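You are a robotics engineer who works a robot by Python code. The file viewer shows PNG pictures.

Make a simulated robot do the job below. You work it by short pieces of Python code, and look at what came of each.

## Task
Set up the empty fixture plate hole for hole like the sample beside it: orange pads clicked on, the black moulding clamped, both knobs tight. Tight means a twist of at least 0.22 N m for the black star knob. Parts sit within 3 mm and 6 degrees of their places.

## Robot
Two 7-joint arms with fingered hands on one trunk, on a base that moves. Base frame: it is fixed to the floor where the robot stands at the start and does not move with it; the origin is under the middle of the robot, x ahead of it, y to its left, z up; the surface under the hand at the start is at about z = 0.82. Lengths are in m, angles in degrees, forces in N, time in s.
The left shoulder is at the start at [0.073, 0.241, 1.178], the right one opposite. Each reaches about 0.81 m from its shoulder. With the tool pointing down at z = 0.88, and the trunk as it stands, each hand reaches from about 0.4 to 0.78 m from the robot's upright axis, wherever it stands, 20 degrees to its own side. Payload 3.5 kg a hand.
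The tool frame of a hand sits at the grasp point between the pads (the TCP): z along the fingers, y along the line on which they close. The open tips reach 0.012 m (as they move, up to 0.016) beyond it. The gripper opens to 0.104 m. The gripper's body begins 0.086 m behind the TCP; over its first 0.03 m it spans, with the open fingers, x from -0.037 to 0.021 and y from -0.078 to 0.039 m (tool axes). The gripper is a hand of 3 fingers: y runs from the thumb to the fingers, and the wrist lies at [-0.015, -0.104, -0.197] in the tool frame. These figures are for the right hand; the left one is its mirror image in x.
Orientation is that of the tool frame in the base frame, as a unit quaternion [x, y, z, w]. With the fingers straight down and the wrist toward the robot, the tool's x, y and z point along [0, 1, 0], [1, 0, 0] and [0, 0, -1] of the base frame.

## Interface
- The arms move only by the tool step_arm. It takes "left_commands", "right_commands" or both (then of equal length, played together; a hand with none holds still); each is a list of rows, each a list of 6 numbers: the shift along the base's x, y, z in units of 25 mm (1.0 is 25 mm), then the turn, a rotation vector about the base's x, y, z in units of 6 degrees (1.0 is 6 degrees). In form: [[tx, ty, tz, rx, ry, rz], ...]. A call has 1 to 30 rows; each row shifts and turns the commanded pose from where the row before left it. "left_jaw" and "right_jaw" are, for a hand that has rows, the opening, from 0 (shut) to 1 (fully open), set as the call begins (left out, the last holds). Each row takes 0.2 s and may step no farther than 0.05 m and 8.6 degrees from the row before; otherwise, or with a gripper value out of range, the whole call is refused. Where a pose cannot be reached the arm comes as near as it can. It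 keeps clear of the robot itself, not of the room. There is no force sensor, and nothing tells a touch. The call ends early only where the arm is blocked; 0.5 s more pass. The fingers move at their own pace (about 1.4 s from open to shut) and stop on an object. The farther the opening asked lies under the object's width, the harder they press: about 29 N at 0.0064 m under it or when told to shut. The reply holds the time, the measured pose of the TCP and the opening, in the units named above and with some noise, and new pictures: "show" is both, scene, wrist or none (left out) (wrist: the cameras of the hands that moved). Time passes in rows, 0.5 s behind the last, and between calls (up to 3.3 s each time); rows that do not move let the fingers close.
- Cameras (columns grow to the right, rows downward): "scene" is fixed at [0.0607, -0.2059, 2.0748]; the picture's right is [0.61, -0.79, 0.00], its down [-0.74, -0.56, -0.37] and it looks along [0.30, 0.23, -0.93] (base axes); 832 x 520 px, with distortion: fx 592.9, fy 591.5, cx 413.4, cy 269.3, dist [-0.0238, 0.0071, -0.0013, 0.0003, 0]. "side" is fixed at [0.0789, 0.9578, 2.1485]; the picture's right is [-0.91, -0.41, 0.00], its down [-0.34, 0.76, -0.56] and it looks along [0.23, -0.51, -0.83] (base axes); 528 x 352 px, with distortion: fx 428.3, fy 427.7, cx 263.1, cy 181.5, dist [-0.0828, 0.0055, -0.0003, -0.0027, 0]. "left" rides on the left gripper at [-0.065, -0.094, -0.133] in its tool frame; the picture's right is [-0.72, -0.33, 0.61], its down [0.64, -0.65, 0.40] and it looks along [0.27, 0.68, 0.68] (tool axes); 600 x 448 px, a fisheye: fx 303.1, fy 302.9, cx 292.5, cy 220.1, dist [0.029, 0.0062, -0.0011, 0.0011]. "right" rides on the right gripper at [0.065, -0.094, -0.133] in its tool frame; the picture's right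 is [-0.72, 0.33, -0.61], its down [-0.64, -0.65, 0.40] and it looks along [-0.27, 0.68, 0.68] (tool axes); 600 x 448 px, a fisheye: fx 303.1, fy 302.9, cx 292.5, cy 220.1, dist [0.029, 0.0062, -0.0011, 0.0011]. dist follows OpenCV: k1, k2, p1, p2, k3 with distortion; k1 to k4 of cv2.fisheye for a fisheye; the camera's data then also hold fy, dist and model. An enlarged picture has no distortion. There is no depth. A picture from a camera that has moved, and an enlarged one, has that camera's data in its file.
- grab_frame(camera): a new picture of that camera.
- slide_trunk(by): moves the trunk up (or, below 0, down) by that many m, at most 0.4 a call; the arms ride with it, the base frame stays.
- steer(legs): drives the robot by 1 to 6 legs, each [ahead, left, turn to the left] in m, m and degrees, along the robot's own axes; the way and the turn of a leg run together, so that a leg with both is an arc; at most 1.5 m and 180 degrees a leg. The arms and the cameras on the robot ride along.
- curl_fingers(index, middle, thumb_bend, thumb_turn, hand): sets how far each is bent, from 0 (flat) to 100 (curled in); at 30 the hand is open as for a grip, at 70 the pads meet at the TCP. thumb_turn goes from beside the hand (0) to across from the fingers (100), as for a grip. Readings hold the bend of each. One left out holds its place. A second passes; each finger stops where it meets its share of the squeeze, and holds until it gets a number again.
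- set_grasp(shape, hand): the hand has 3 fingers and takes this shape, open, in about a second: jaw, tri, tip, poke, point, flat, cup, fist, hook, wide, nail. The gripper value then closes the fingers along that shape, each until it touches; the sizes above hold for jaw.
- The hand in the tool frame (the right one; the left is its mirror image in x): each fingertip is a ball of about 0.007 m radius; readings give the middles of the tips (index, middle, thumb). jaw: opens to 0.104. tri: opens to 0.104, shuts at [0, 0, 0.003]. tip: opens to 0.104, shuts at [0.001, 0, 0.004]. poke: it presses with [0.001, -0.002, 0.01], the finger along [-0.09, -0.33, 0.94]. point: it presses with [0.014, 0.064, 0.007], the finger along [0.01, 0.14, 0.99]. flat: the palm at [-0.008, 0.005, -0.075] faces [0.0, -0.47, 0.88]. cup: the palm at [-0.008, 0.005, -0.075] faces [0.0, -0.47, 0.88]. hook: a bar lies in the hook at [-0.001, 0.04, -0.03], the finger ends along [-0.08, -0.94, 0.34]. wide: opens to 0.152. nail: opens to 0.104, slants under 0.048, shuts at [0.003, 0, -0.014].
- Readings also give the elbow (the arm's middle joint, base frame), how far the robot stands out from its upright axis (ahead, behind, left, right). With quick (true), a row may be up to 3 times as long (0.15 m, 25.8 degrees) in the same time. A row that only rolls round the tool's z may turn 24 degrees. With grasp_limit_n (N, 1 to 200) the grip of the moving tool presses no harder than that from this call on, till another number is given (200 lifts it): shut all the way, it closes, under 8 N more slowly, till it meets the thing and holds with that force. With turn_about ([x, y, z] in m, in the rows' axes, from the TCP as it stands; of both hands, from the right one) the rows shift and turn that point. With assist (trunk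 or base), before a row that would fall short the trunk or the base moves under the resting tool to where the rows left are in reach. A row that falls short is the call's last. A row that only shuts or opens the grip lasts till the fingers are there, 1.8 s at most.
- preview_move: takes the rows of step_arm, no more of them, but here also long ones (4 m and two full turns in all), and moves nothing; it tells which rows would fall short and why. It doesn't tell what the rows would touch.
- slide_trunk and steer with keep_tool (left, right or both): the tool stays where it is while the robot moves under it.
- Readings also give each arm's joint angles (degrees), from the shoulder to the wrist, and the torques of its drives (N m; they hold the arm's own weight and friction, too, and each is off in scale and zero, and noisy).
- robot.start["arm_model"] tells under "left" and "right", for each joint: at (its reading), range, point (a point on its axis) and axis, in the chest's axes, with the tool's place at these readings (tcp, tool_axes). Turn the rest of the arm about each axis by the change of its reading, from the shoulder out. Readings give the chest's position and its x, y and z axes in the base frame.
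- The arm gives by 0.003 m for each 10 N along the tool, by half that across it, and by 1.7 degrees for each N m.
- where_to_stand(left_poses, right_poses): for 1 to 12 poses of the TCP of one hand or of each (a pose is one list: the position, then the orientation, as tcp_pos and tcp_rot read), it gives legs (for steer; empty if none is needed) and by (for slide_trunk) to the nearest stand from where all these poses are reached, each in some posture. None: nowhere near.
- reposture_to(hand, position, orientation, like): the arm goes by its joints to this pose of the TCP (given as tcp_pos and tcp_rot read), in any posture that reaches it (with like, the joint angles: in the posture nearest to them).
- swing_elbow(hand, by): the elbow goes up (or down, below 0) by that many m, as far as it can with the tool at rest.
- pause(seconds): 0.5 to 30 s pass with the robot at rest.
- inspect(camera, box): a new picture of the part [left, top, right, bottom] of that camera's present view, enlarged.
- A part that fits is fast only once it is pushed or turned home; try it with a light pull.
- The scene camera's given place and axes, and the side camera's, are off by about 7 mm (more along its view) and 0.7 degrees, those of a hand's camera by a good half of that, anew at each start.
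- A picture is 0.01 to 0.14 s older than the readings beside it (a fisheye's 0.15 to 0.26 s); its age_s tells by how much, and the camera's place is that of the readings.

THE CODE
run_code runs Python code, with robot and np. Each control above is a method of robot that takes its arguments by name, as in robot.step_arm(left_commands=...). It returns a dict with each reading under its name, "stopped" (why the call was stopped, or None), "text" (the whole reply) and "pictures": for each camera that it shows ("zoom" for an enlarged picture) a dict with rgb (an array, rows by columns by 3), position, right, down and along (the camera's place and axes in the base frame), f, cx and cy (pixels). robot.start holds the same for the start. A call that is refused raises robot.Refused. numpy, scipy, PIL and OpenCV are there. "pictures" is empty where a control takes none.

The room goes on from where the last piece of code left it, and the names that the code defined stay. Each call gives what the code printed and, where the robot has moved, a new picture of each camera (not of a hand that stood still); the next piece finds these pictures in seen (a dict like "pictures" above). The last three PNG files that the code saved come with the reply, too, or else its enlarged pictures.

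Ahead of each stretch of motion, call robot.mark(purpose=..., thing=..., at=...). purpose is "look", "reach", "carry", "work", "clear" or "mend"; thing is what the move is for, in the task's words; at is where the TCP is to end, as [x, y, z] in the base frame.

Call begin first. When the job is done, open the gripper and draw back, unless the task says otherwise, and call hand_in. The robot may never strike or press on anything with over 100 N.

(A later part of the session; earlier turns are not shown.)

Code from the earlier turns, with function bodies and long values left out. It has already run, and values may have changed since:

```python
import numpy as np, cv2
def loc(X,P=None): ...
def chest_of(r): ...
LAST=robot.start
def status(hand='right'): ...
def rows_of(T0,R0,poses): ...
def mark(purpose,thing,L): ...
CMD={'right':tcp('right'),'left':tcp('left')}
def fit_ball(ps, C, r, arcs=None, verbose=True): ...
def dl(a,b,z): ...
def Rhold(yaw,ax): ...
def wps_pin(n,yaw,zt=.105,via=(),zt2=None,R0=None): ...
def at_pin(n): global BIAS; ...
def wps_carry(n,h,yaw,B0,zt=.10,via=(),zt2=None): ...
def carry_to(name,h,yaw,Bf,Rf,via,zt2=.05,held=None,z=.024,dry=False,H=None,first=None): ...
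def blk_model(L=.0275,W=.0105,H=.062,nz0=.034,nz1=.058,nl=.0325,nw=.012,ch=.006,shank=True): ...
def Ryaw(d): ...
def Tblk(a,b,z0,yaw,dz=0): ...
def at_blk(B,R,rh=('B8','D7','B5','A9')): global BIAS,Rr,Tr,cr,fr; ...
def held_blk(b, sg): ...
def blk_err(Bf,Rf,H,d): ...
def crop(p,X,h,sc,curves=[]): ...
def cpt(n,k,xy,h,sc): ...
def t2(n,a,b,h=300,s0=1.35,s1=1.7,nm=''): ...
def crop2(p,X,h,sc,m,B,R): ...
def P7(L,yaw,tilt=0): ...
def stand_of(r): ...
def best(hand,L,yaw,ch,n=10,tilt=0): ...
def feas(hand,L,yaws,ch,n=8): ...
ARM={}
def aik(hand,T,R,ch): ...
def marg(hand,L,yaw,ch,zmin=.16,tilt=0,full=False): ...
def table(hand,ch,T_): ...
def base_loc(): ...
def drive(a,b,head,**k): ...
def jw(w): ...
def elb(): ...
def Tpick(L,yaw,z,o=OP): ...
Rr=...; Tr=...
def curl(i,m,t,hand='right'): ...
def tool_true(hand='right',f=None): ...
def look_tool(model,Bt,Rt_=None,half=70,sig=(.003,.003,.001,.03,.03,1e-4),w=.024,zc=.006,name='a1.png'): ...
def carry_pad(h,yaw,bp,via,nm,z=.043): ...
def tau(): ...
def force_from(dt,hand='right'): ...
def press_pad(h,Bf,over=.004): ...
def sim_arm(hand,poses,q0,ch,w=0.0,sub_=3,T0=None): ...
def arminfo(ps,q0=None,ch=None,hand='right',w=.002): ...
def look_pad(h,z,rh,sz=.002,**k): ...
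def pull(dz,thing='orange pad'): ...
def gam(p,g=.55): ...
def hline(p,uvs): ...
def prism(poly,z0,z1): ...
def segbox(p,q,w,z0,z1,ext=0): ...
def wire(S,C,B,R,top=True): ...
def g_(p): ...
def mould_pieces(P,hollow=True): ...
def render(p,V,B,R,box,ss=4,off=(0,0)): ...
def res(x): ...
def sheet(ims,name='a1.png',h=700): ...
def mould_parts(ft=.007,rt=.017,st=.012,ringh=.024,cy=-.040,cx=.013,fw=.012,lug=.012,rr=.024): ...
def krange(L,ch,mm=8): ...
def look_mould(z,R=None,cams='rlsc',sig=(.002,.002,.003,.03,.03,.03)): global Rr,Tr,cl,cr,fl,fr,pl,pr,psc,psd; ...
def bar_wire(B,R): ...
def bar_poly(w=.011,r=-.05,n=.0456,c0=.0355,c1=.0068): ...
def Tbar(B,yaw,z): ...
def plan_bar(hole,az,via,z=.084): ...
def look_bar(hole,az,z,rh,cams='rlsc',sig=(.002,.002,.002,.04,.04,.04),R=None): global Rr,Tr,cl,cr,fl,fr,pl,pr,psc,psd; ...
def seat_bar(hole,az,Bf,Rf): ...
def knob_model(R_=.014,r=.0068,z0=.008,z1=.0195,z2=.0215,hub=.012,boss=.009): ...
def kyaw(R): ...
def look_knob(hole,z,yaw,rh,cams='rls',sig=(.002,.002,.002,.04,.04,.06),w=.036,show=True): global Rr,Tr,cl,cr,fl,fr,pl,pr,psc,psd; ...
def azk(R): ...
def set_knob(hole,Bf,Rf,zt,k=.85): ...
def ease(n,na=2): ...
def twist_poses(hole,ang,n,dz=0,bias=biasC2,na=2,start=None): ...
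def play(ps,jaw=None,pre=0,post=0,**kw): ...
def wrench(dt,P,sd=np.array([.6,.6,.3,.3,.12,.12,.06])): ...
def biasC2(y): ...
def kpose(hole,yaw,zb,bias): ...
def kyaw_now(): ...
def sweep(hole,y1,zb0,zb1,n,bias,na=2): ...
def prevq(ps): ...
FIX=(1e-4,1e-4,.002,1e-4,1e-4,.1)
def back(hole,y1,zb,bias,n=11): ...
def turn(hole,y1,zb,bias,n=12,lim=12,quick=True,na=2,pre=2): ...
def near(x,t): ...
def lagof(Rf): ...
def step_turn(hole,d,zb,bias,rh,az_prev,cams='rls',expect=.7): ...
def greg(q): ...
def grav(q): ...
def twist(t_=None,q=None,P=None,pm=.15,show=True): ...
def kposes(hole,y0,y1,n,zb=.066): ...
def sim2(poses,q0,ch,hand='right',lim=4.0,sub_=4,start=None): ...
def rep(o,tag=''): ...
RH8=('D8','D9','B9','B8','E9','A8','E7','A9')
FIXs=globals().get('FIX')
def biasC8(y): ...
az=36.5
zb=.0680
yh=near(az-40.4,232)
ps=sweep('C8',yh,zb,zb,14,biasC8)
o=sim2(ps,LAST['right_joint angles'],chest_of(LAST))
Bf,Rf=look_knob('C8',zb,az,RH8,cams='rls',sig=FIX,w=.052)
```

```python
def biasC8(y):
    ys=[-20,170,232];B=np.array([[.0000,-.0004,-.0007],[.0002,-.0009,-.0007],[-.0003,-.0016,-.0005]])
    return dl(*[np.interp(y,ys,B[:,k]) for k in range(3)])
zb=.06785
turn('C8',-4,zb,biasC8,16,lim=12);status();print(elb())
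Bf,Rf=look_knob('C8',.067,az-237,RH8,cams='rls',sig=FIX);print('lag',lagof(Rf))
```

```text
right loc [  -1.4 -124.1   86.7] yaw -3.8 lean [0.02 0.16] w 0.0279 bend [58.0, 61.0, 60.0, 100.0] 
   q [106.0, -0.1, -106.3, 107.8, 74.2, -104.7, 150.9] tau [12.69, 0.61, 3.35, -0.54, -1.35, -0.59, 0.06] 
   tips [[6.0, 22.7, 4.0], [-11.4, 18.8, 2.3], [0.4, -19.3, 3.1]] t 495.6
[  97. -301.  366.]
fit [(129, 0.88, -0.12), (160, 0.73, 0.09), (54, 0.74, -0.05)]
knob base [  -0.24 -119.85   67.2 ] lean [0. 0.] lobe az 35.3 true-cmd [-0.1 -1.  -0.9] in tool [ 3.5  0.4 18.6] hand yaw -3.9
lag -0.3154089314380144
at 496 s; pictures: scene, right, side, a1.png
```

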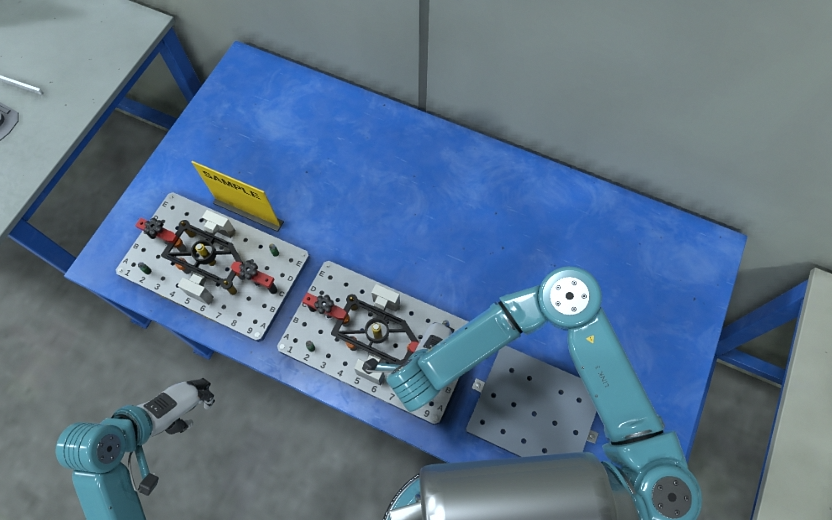

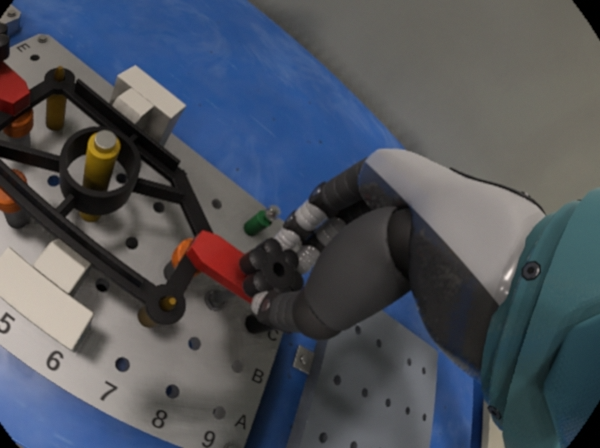

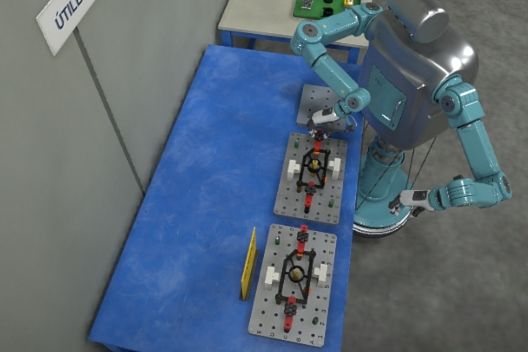

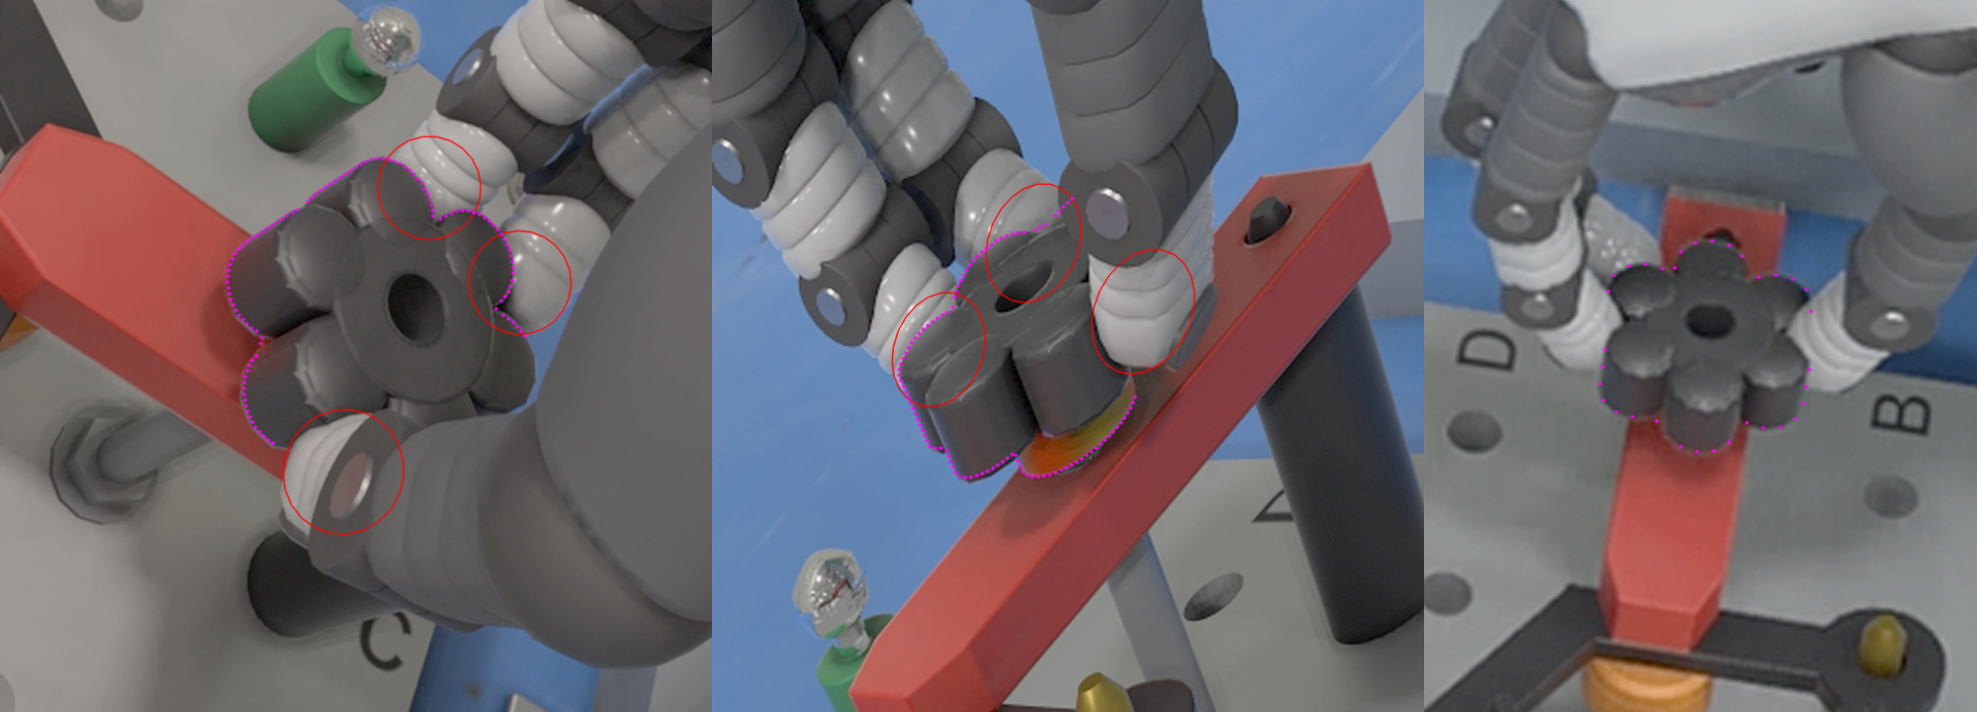

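```python
TOT8=480;az=35.3;zb=.0671
for k in range(2):
    yh=near(az-40.4,232)
    back('C8',yh,zb,biasC8,14)
    turn('C8',yh-240,zb,biasC8,16,lim=12);print(elb(),LAST['right_joint angles'],LAST['right_bend'])
    Bf,Rf=look_knob('C8',zb-.00083,az,RH8,cams='rls',sig=FIX);a=near(azk(Rf),az);lg=lagof(Rf);print('lag',lg,'az',a)
    TOT8+=240+az-a;az=a;z_=loc(Bf)[2];zb-=.00083;print('total',TOT8,'z',z_,zb)
    if abs(z_-zb)>.0005 or abs(lg)>8: print('check');break
```

```text
[  99. -301.  366.] [106.1, -0.3, -106.2, 107.4, 74.8, -105.0, 151.8] [59.0, 61.0, 59.0, 100.0]
fit [(133, 0.86, -0.13), (158, 0.75, 0.09), (54, 0.78, -0.05)]
knob base [  -0.2  -119.82   66.34] lean [0. 0.] lobe az 32.7 true-cmd [ 0.4 -1.1 -0.3] in tool [ 3.4 -0.1 19.3] hand yaw -5.0
lag -1.7721926586346797 az 32.68692906377203
total 722.613070936228 z 0.06633897309967196 0.06627000000000001
[  91. -294.  376.] [107.0, -1.7, -108.0, 105.4, 77.3, -103.5, 154.0] [59.0, 62.0, 60.0, 100.0]
fit [(129, 0.82, -0.15), (153, 0.8, 0.08), (56, 0.66, -0.06)]
knob base [  -0.35 -119.77   65.58] lean [0. 0.] lobe az 30.8 true-cmd [-0.1 -1.  -0.1] in tool [ 3.6  0.2 19.5] hand yaw -7.7
lag -1.0832920349248383 az 30.752786010891853
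total 964.5472139891083 z 0.06557768311614276 0.06544000000000001
at 518 s; pictures: scene, right, side, a1.png
```

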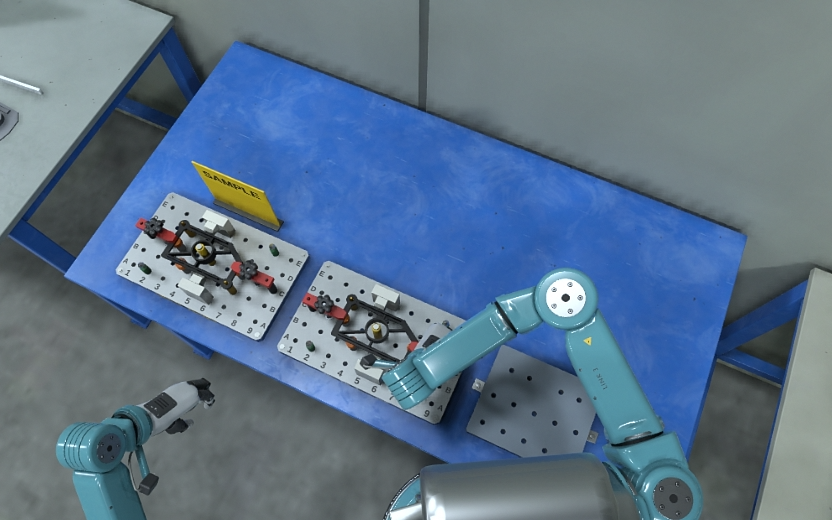

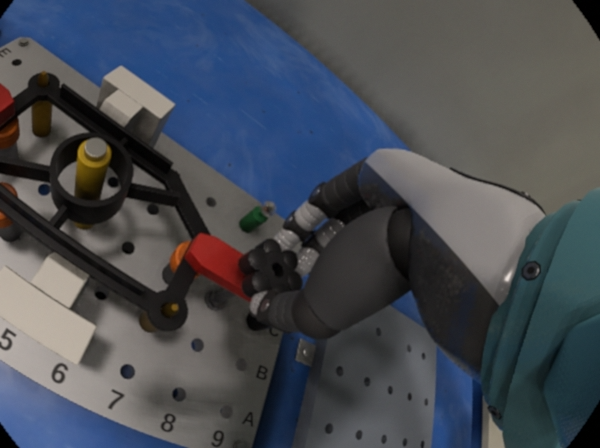

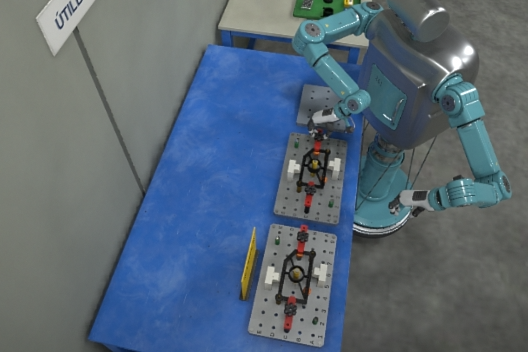

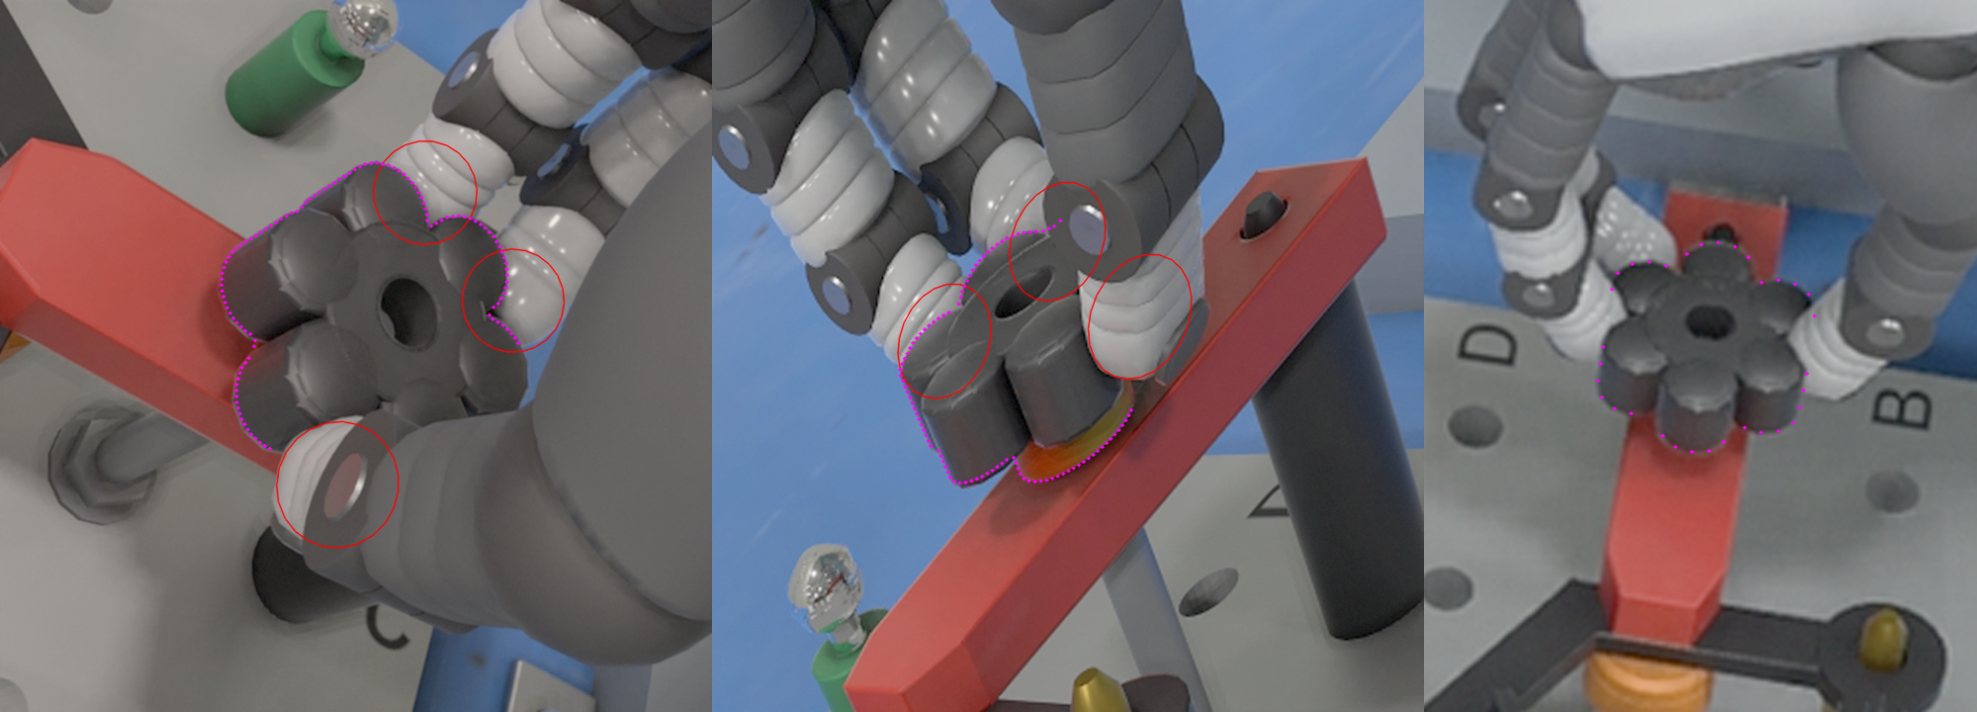

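```python
zb=.0655
yh=near(az-40.4,232)+1.5;print(yh)
back('C8',yh,zb,biasC8,14)
turn('C8',yh-240,zb,biasC8,16,lim=12);print(elb(),LAST['right_joint angles'],LAST['right_bend'])
Bf,Rf=look_knob('C8',zb-.00083,az,RH8,cams='rls',sig=FIX);a=near(azk(Rf),az);lg=lagof(Rf);print('lag',lg,'az',a)
TOT8+=240+az-a;az=a;z_=loc(Bf)[2];zb-=.00083;print('total',TOT8,'z',z_,zb);twist()
```

```text
231.85278601089186
[  89. -299.  375.] [107.8, -1.8, -108.2, 105.4, 78.4, -103.2, 154.0] [59.0, 62.0, 60.0, 100.0]
fit [(133, 0.88, -0.09), (154, 0.7, 0.08), (54, 0.69, -0.07)]
knob base [  -0.4  -119.64   64.91] lean [0. 0.] lobe az 30.5 true-cmd [-0.5 -1.6 -0.2] in tool [ 4.5  0.4 19.2] hand yaw -8.1
lag -0.8782354157393613 az 30.510795268213236
total 1204.7892047317869 z 0.0649091654677888 0.06467
  F(robot axes) [ 1.7  1.3 -0.2] Mxy [-0.04 -0.08] clockwise twist -0.10 +- 0.08
at 530 s; pictures: scene, side, a1.png
```

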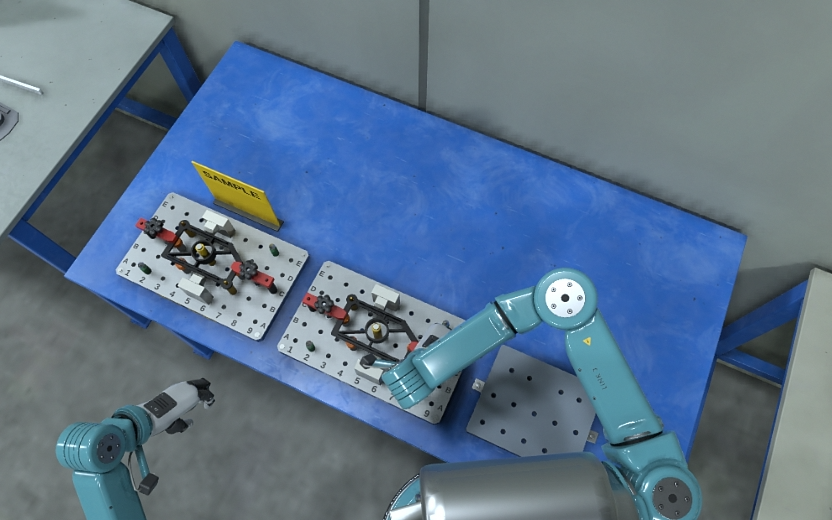

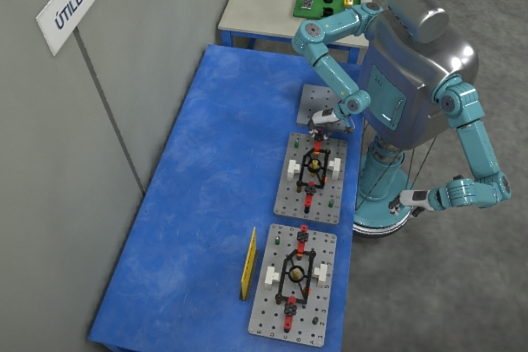

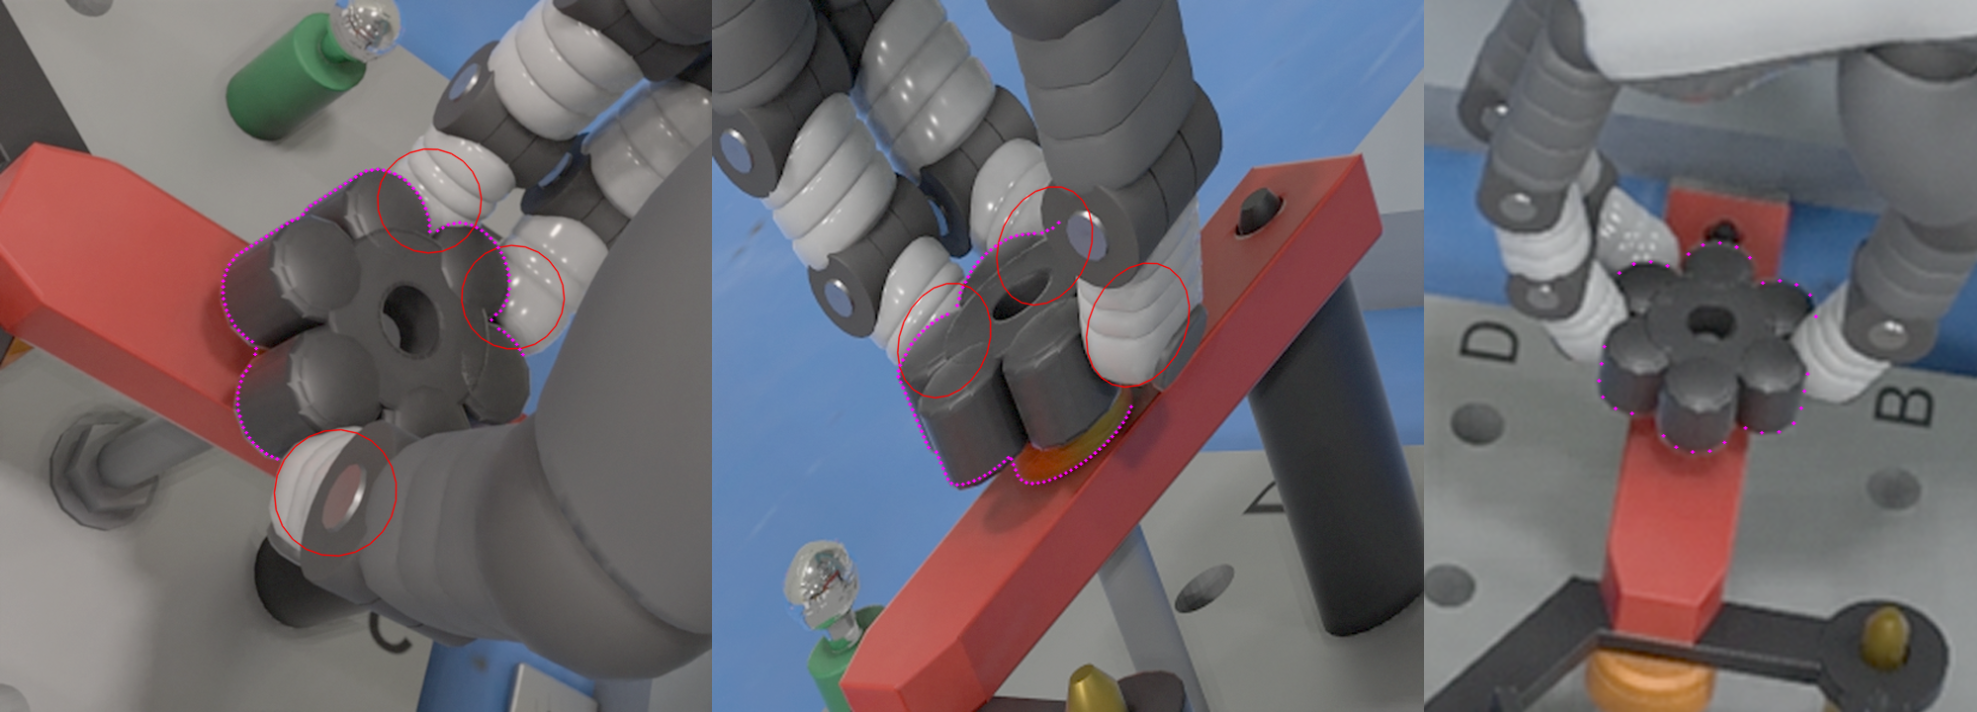

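```python
zb=.0648
yh=near(az-40.4,232)+1.5;print(yh)
back('C8',yh,zb,biasC8,14)
turn('C8',yh-240,zb,biasC8,16,lim=12);print(elb(),LAST['right_joint angles'],LAST['right_bend'])
Bf,Rf=look_knob('C8',zb-.00083,az,RH8,cams='rls',sig=FIX);a=near(azk(Rf),az);lg=lagof(Rf);print('lag',lg,'az',a)
TOT8+=240+az-a;az=a;z_=loc(Bf)[2];zb-=.00083;print('total',TOT8,'z',z_,zb);twist();status()
```

```text
231.61079526821322
[  97. -298.  359.] [105.0, -1.2, -105.9, 105.3, 76.1, -106.5, 153.9] [59.0, 62.0, 59.0, 100.0]
fit [(130, 0.71, -0.15), (138, 0.7, 0.07), (54, 0.5, -0.12)]
knob base [  -0.47 -119.62   64.06] lean [0. 0.] lobe az 30.3 true-cmd [ 0.1 -0.9 -0.2] in tool [ 3.6 -0.1 19.4] hand yaw -8.2
lag -1.0167750249043195 az 30.326160669856076
total 1444.973839330144 z 0.0640570858464452 0.06397
  F(robot axes) [-2.   0.4 -0.4] Mxy [-0.1   0.08] clockwise twist 0.04 +- 0.08
right loc [  -2.  -123.6   84.1] yaw -8.5 lean [ 0.06 -0.09] w 0.0265 bend [59.0, 62.0, 59.0, 100.0] 
   q [105.0, -1.2, -105.9, 105.3, 76.1, -106.5, 153.9] tau [11.39, -1.47, 3.31, 0.51, 0.24, -0.41, -0.27] 
   tips [[5.7, 21.0, 3.7], [-11.3, 17.7, 3.4], [1.0, -21.1, 3.2]] t 540.7
at 541 s; pictures: scene, side, a1.png
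```

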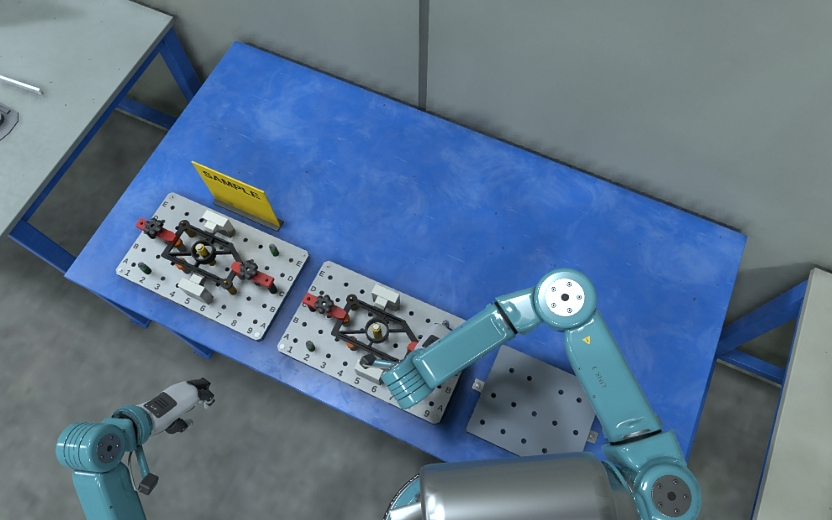

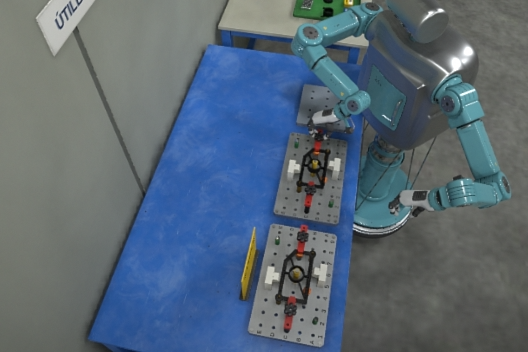

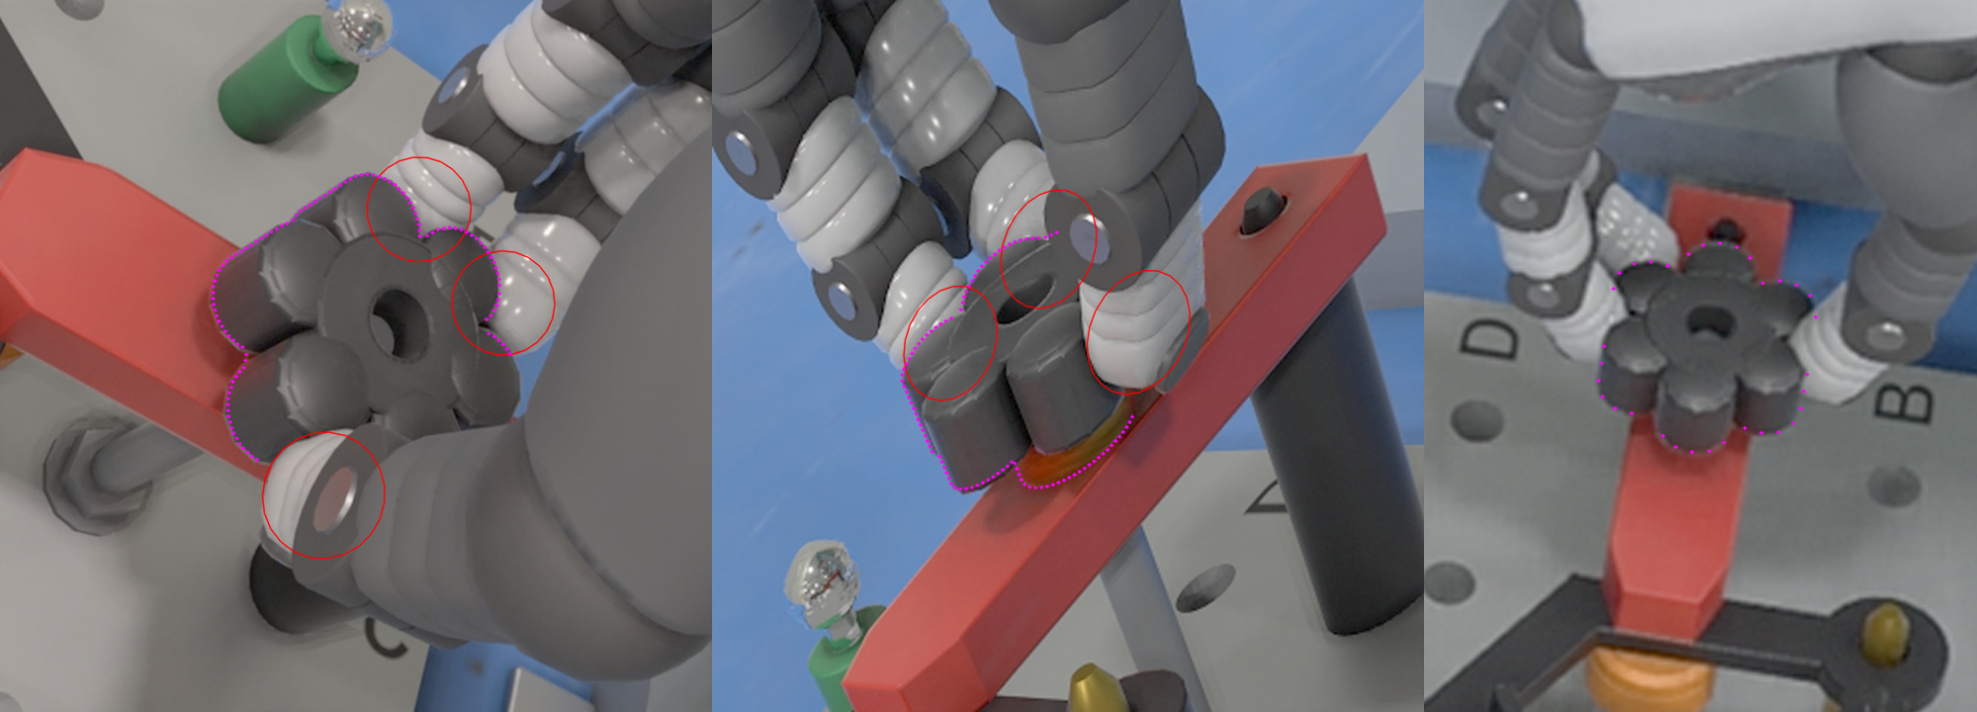

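```python
zb=.0638
yh=near(az-40.4,232);print(yh)
ps=sweep('C8',yh,.064,zb,14,biasC8);assert prevq(ps)
mark('reach','black star knob',loc(ps[-1][0]));play(ps,jaw=jw(.052),pre=2,post=1,quick=True,grasp_limit_n=26)
Bf,Rf=look_knob('C8',.064,az,RH8,cams='rls',sig=FIX,w=.052,show=False);print('lag',lagof(Rf));twist()
assert np.abs(Rr.inv().apply(Bf-Tr)*1000-[2.8,.5,19.3]).max()<2 and abs(lagof(Rf))<5
curl(65,62,66)
Bf,Rf=look_knob('C8',.064,az,RH8,cams='rls',sig=FIX);a=near(azk(Rf),az);print('lag',lagof(Rf),a);twist()
```

```text
229.92616066985607
fit [(153, 0.88, -0.08), (226, 0.71, -0.02), (39, 0.45, -0.2)]
knob base [  -0.03 -120.04   63.59] lean [0. 0.] lobe az 30.1 true-cmd [-1.3 -1.7 -0.2] in tool [ 3.5 -0.3 19.8] hand yaw -131.2
lag 1.764443783766751
  F(robot axes) [ 0.1  0.  -1.4] Mxy [-0.03 -0.03] clockwise twist 0.03 +- 0.07
right loc [  -3.5 -116.6   84.4] yaw -130.1 lean [0.05 0.1 ] w 0.027 bend [56.0, 61.0, 67.0, 100.0] 
   q [99.0, -0.7, -102.7, 65.0, 126.0, -100.2, -125.0] tau [13.26, 0.02, 2.42, 0.78, 0.69, -0.89, 0.08] 
   tips [[7.0, 22.1, 5.5], [-11.0, 18.3, 3.9], [-0.2, -19.0, 5.5]] t 547.1
fit [(124, 0.82, -0.07), (171, 0.68, 0.05), (34, 0.38, -0.34)]
knob base [   0.1  -120.13   63.62] lean [0. 0.] lobe az 29.1 true-cmd [-0.5 -0.4 -0.1] in tool [ 3.9  1.4 19.9] hand yaw -130.2
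lag -0.25865432504932073 29.054012871358555
  F(robot axes) [-2.3 -2.5 -1.8] Mxy [ 0.02 -0.08] clockwise twist 0.16 +- 0.07
at 547 s; pictures: scene, right, side, a1.png
```

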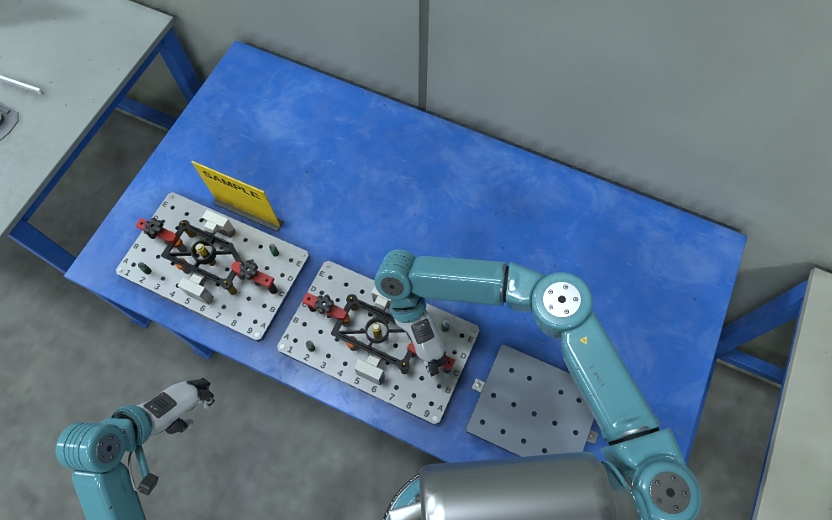

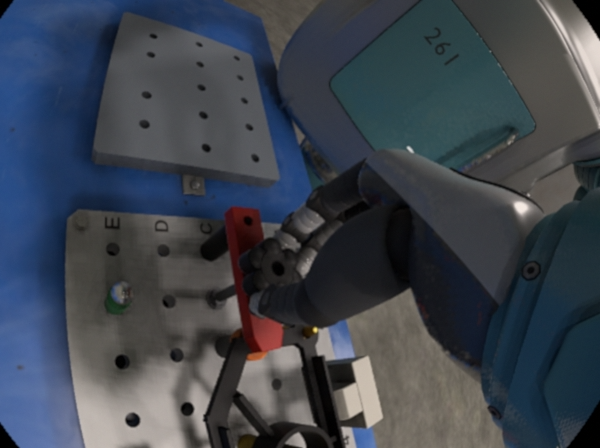

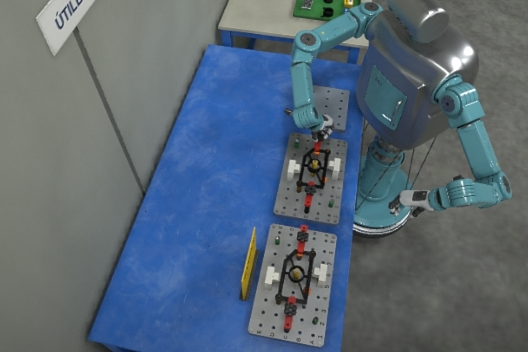

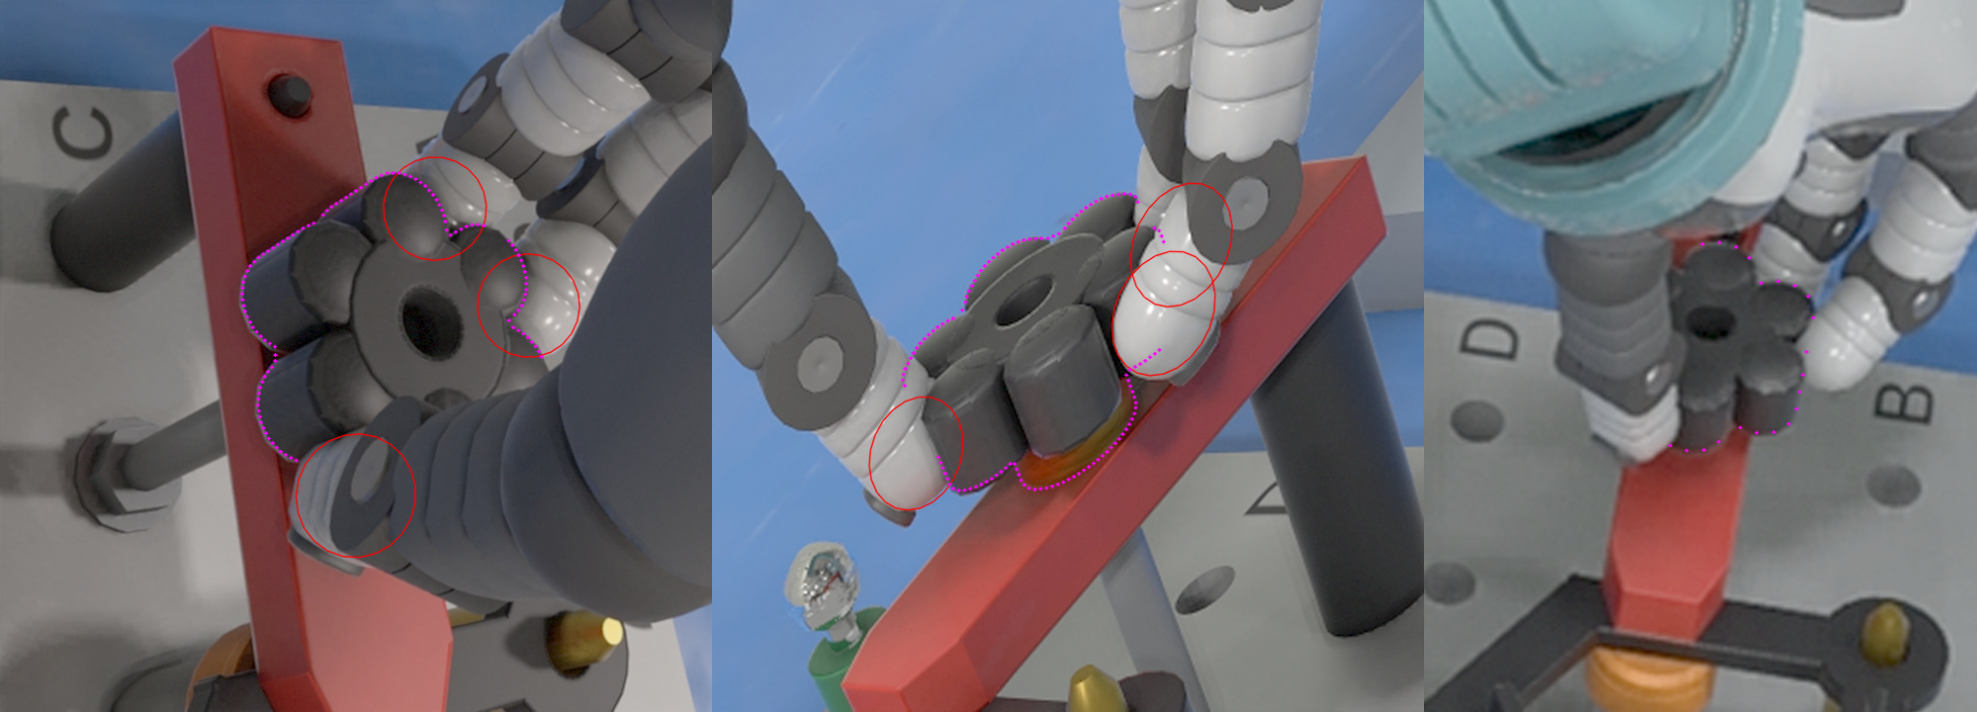

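```python
zb=.0637
a,Bf,Rf=step_turn('C8',35,zb,biasC8,RH8,a,expect=.85);twist()
```

```text
fit [(115, 0.78, -0.04), (129, 0.57, 0.02), (48, 0.43, 0.05)]
knob base [   0.04 -120.02   63.58] lean [0. 0.] lobe az 3.4 true-cmd [-0.1 -0.9 -0.3] in tool [ 3.   0.6 19.8] hand yaw -164.8
 hand 194.9 knob turned 25.7 of 35, lag 8.6 tau [13.01 -1.28  3.43  0.9   1.65 -0.43  0.03] tips [[7.9, 22.3, 5.8], [-11.0, 15.6, 2.9], [-3.1, -18.9, 4.6]]
  F(robot axes) [-3.3 -0.  -0.8] Mxy [0.17 0.17] clockwise twist 0.20 +- 0.08
at 549 s; pictures: scene, right, side, a1.png
```

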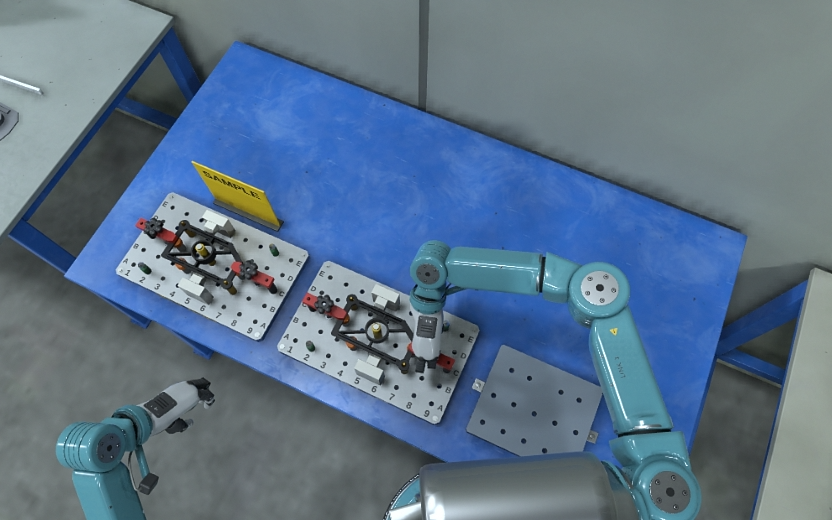

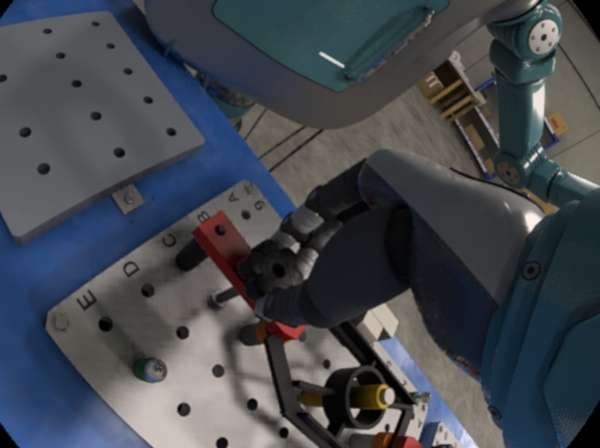

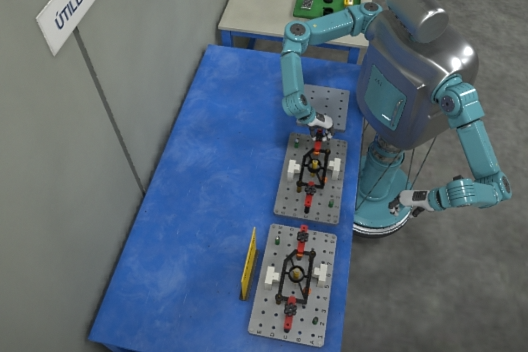

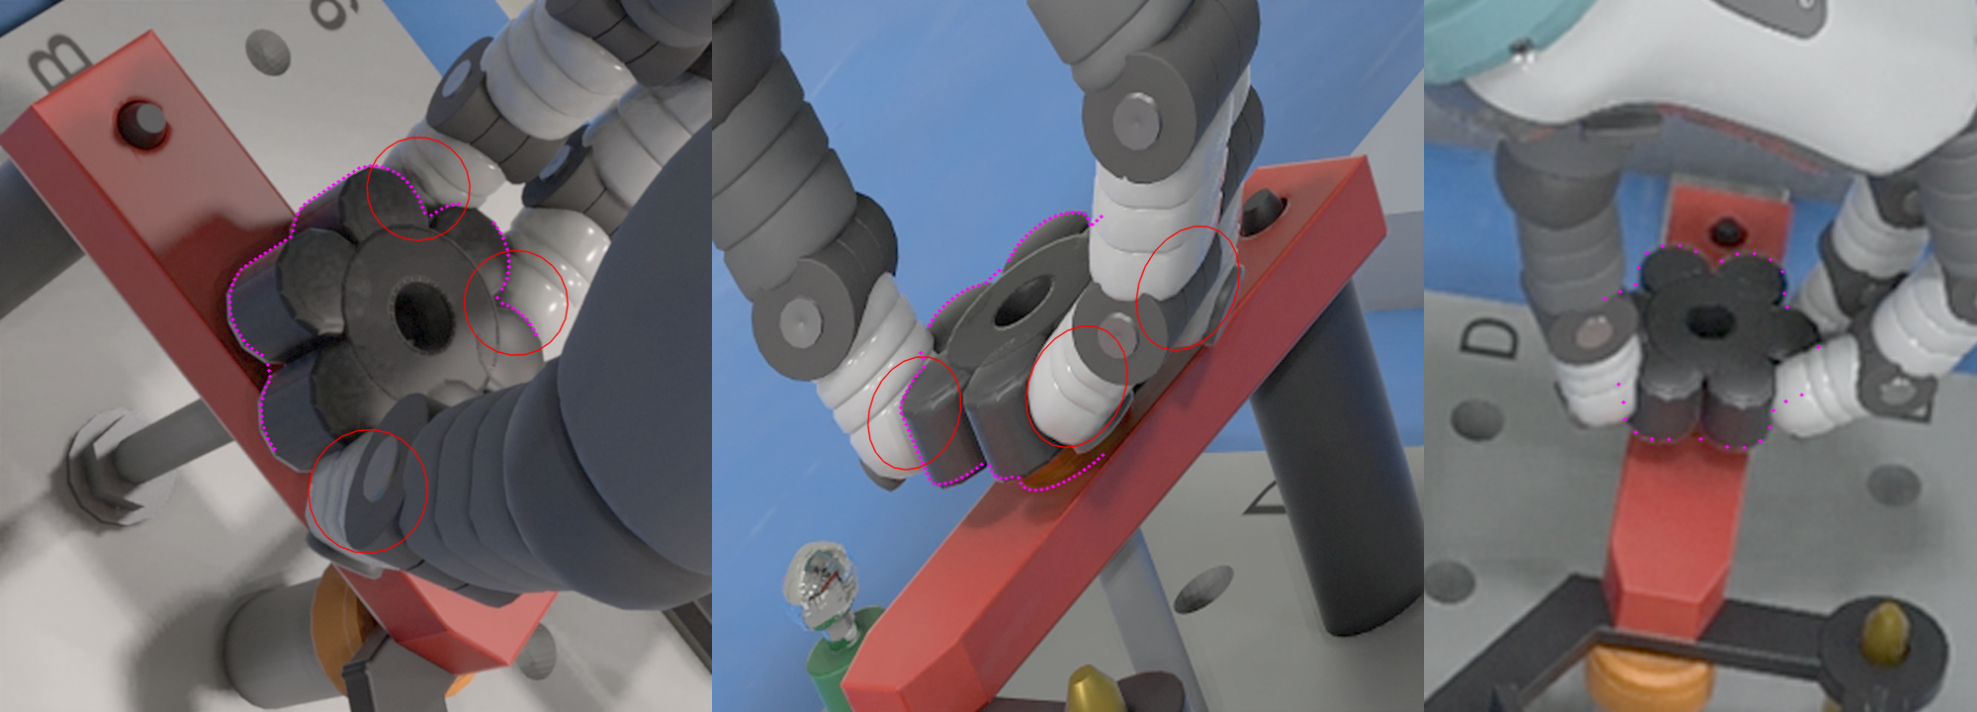

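```python
a,Bf,Rf=step_turn('C8',25,zb,biasC8,RH8,a,expect=.7);twist()
```

```text
fit [(110, 0.64, -0.05), (82, 0.61, -0.05), (46, 0.43, 0.0)]
knob base [   0.05 -120.14   63.5 ] lean [-0. -0.] lobe az 43.6 true-cmd [-0.3 -1.7 -0.5] in tool [ 2.   0.1 19.7] hand yaw 170.4
 hand 169.9 knob turned 19.7 of 25, lag 13.8 tau [13.34 -1.97  3.07  0.99  1.43 -0.27  0.18] tips [[7.9, 22.3, 5.8], [-10.0, 16.8, 3.3], [-6.5, -19.8, 4.2]]
  F(robot axes) [-3.2  0.4 -1.6] Mxy [0.03 0.12] clockwise twist 0.25 +- 0.09
at 550 s; pictures: scene, right, side, a1.png
```

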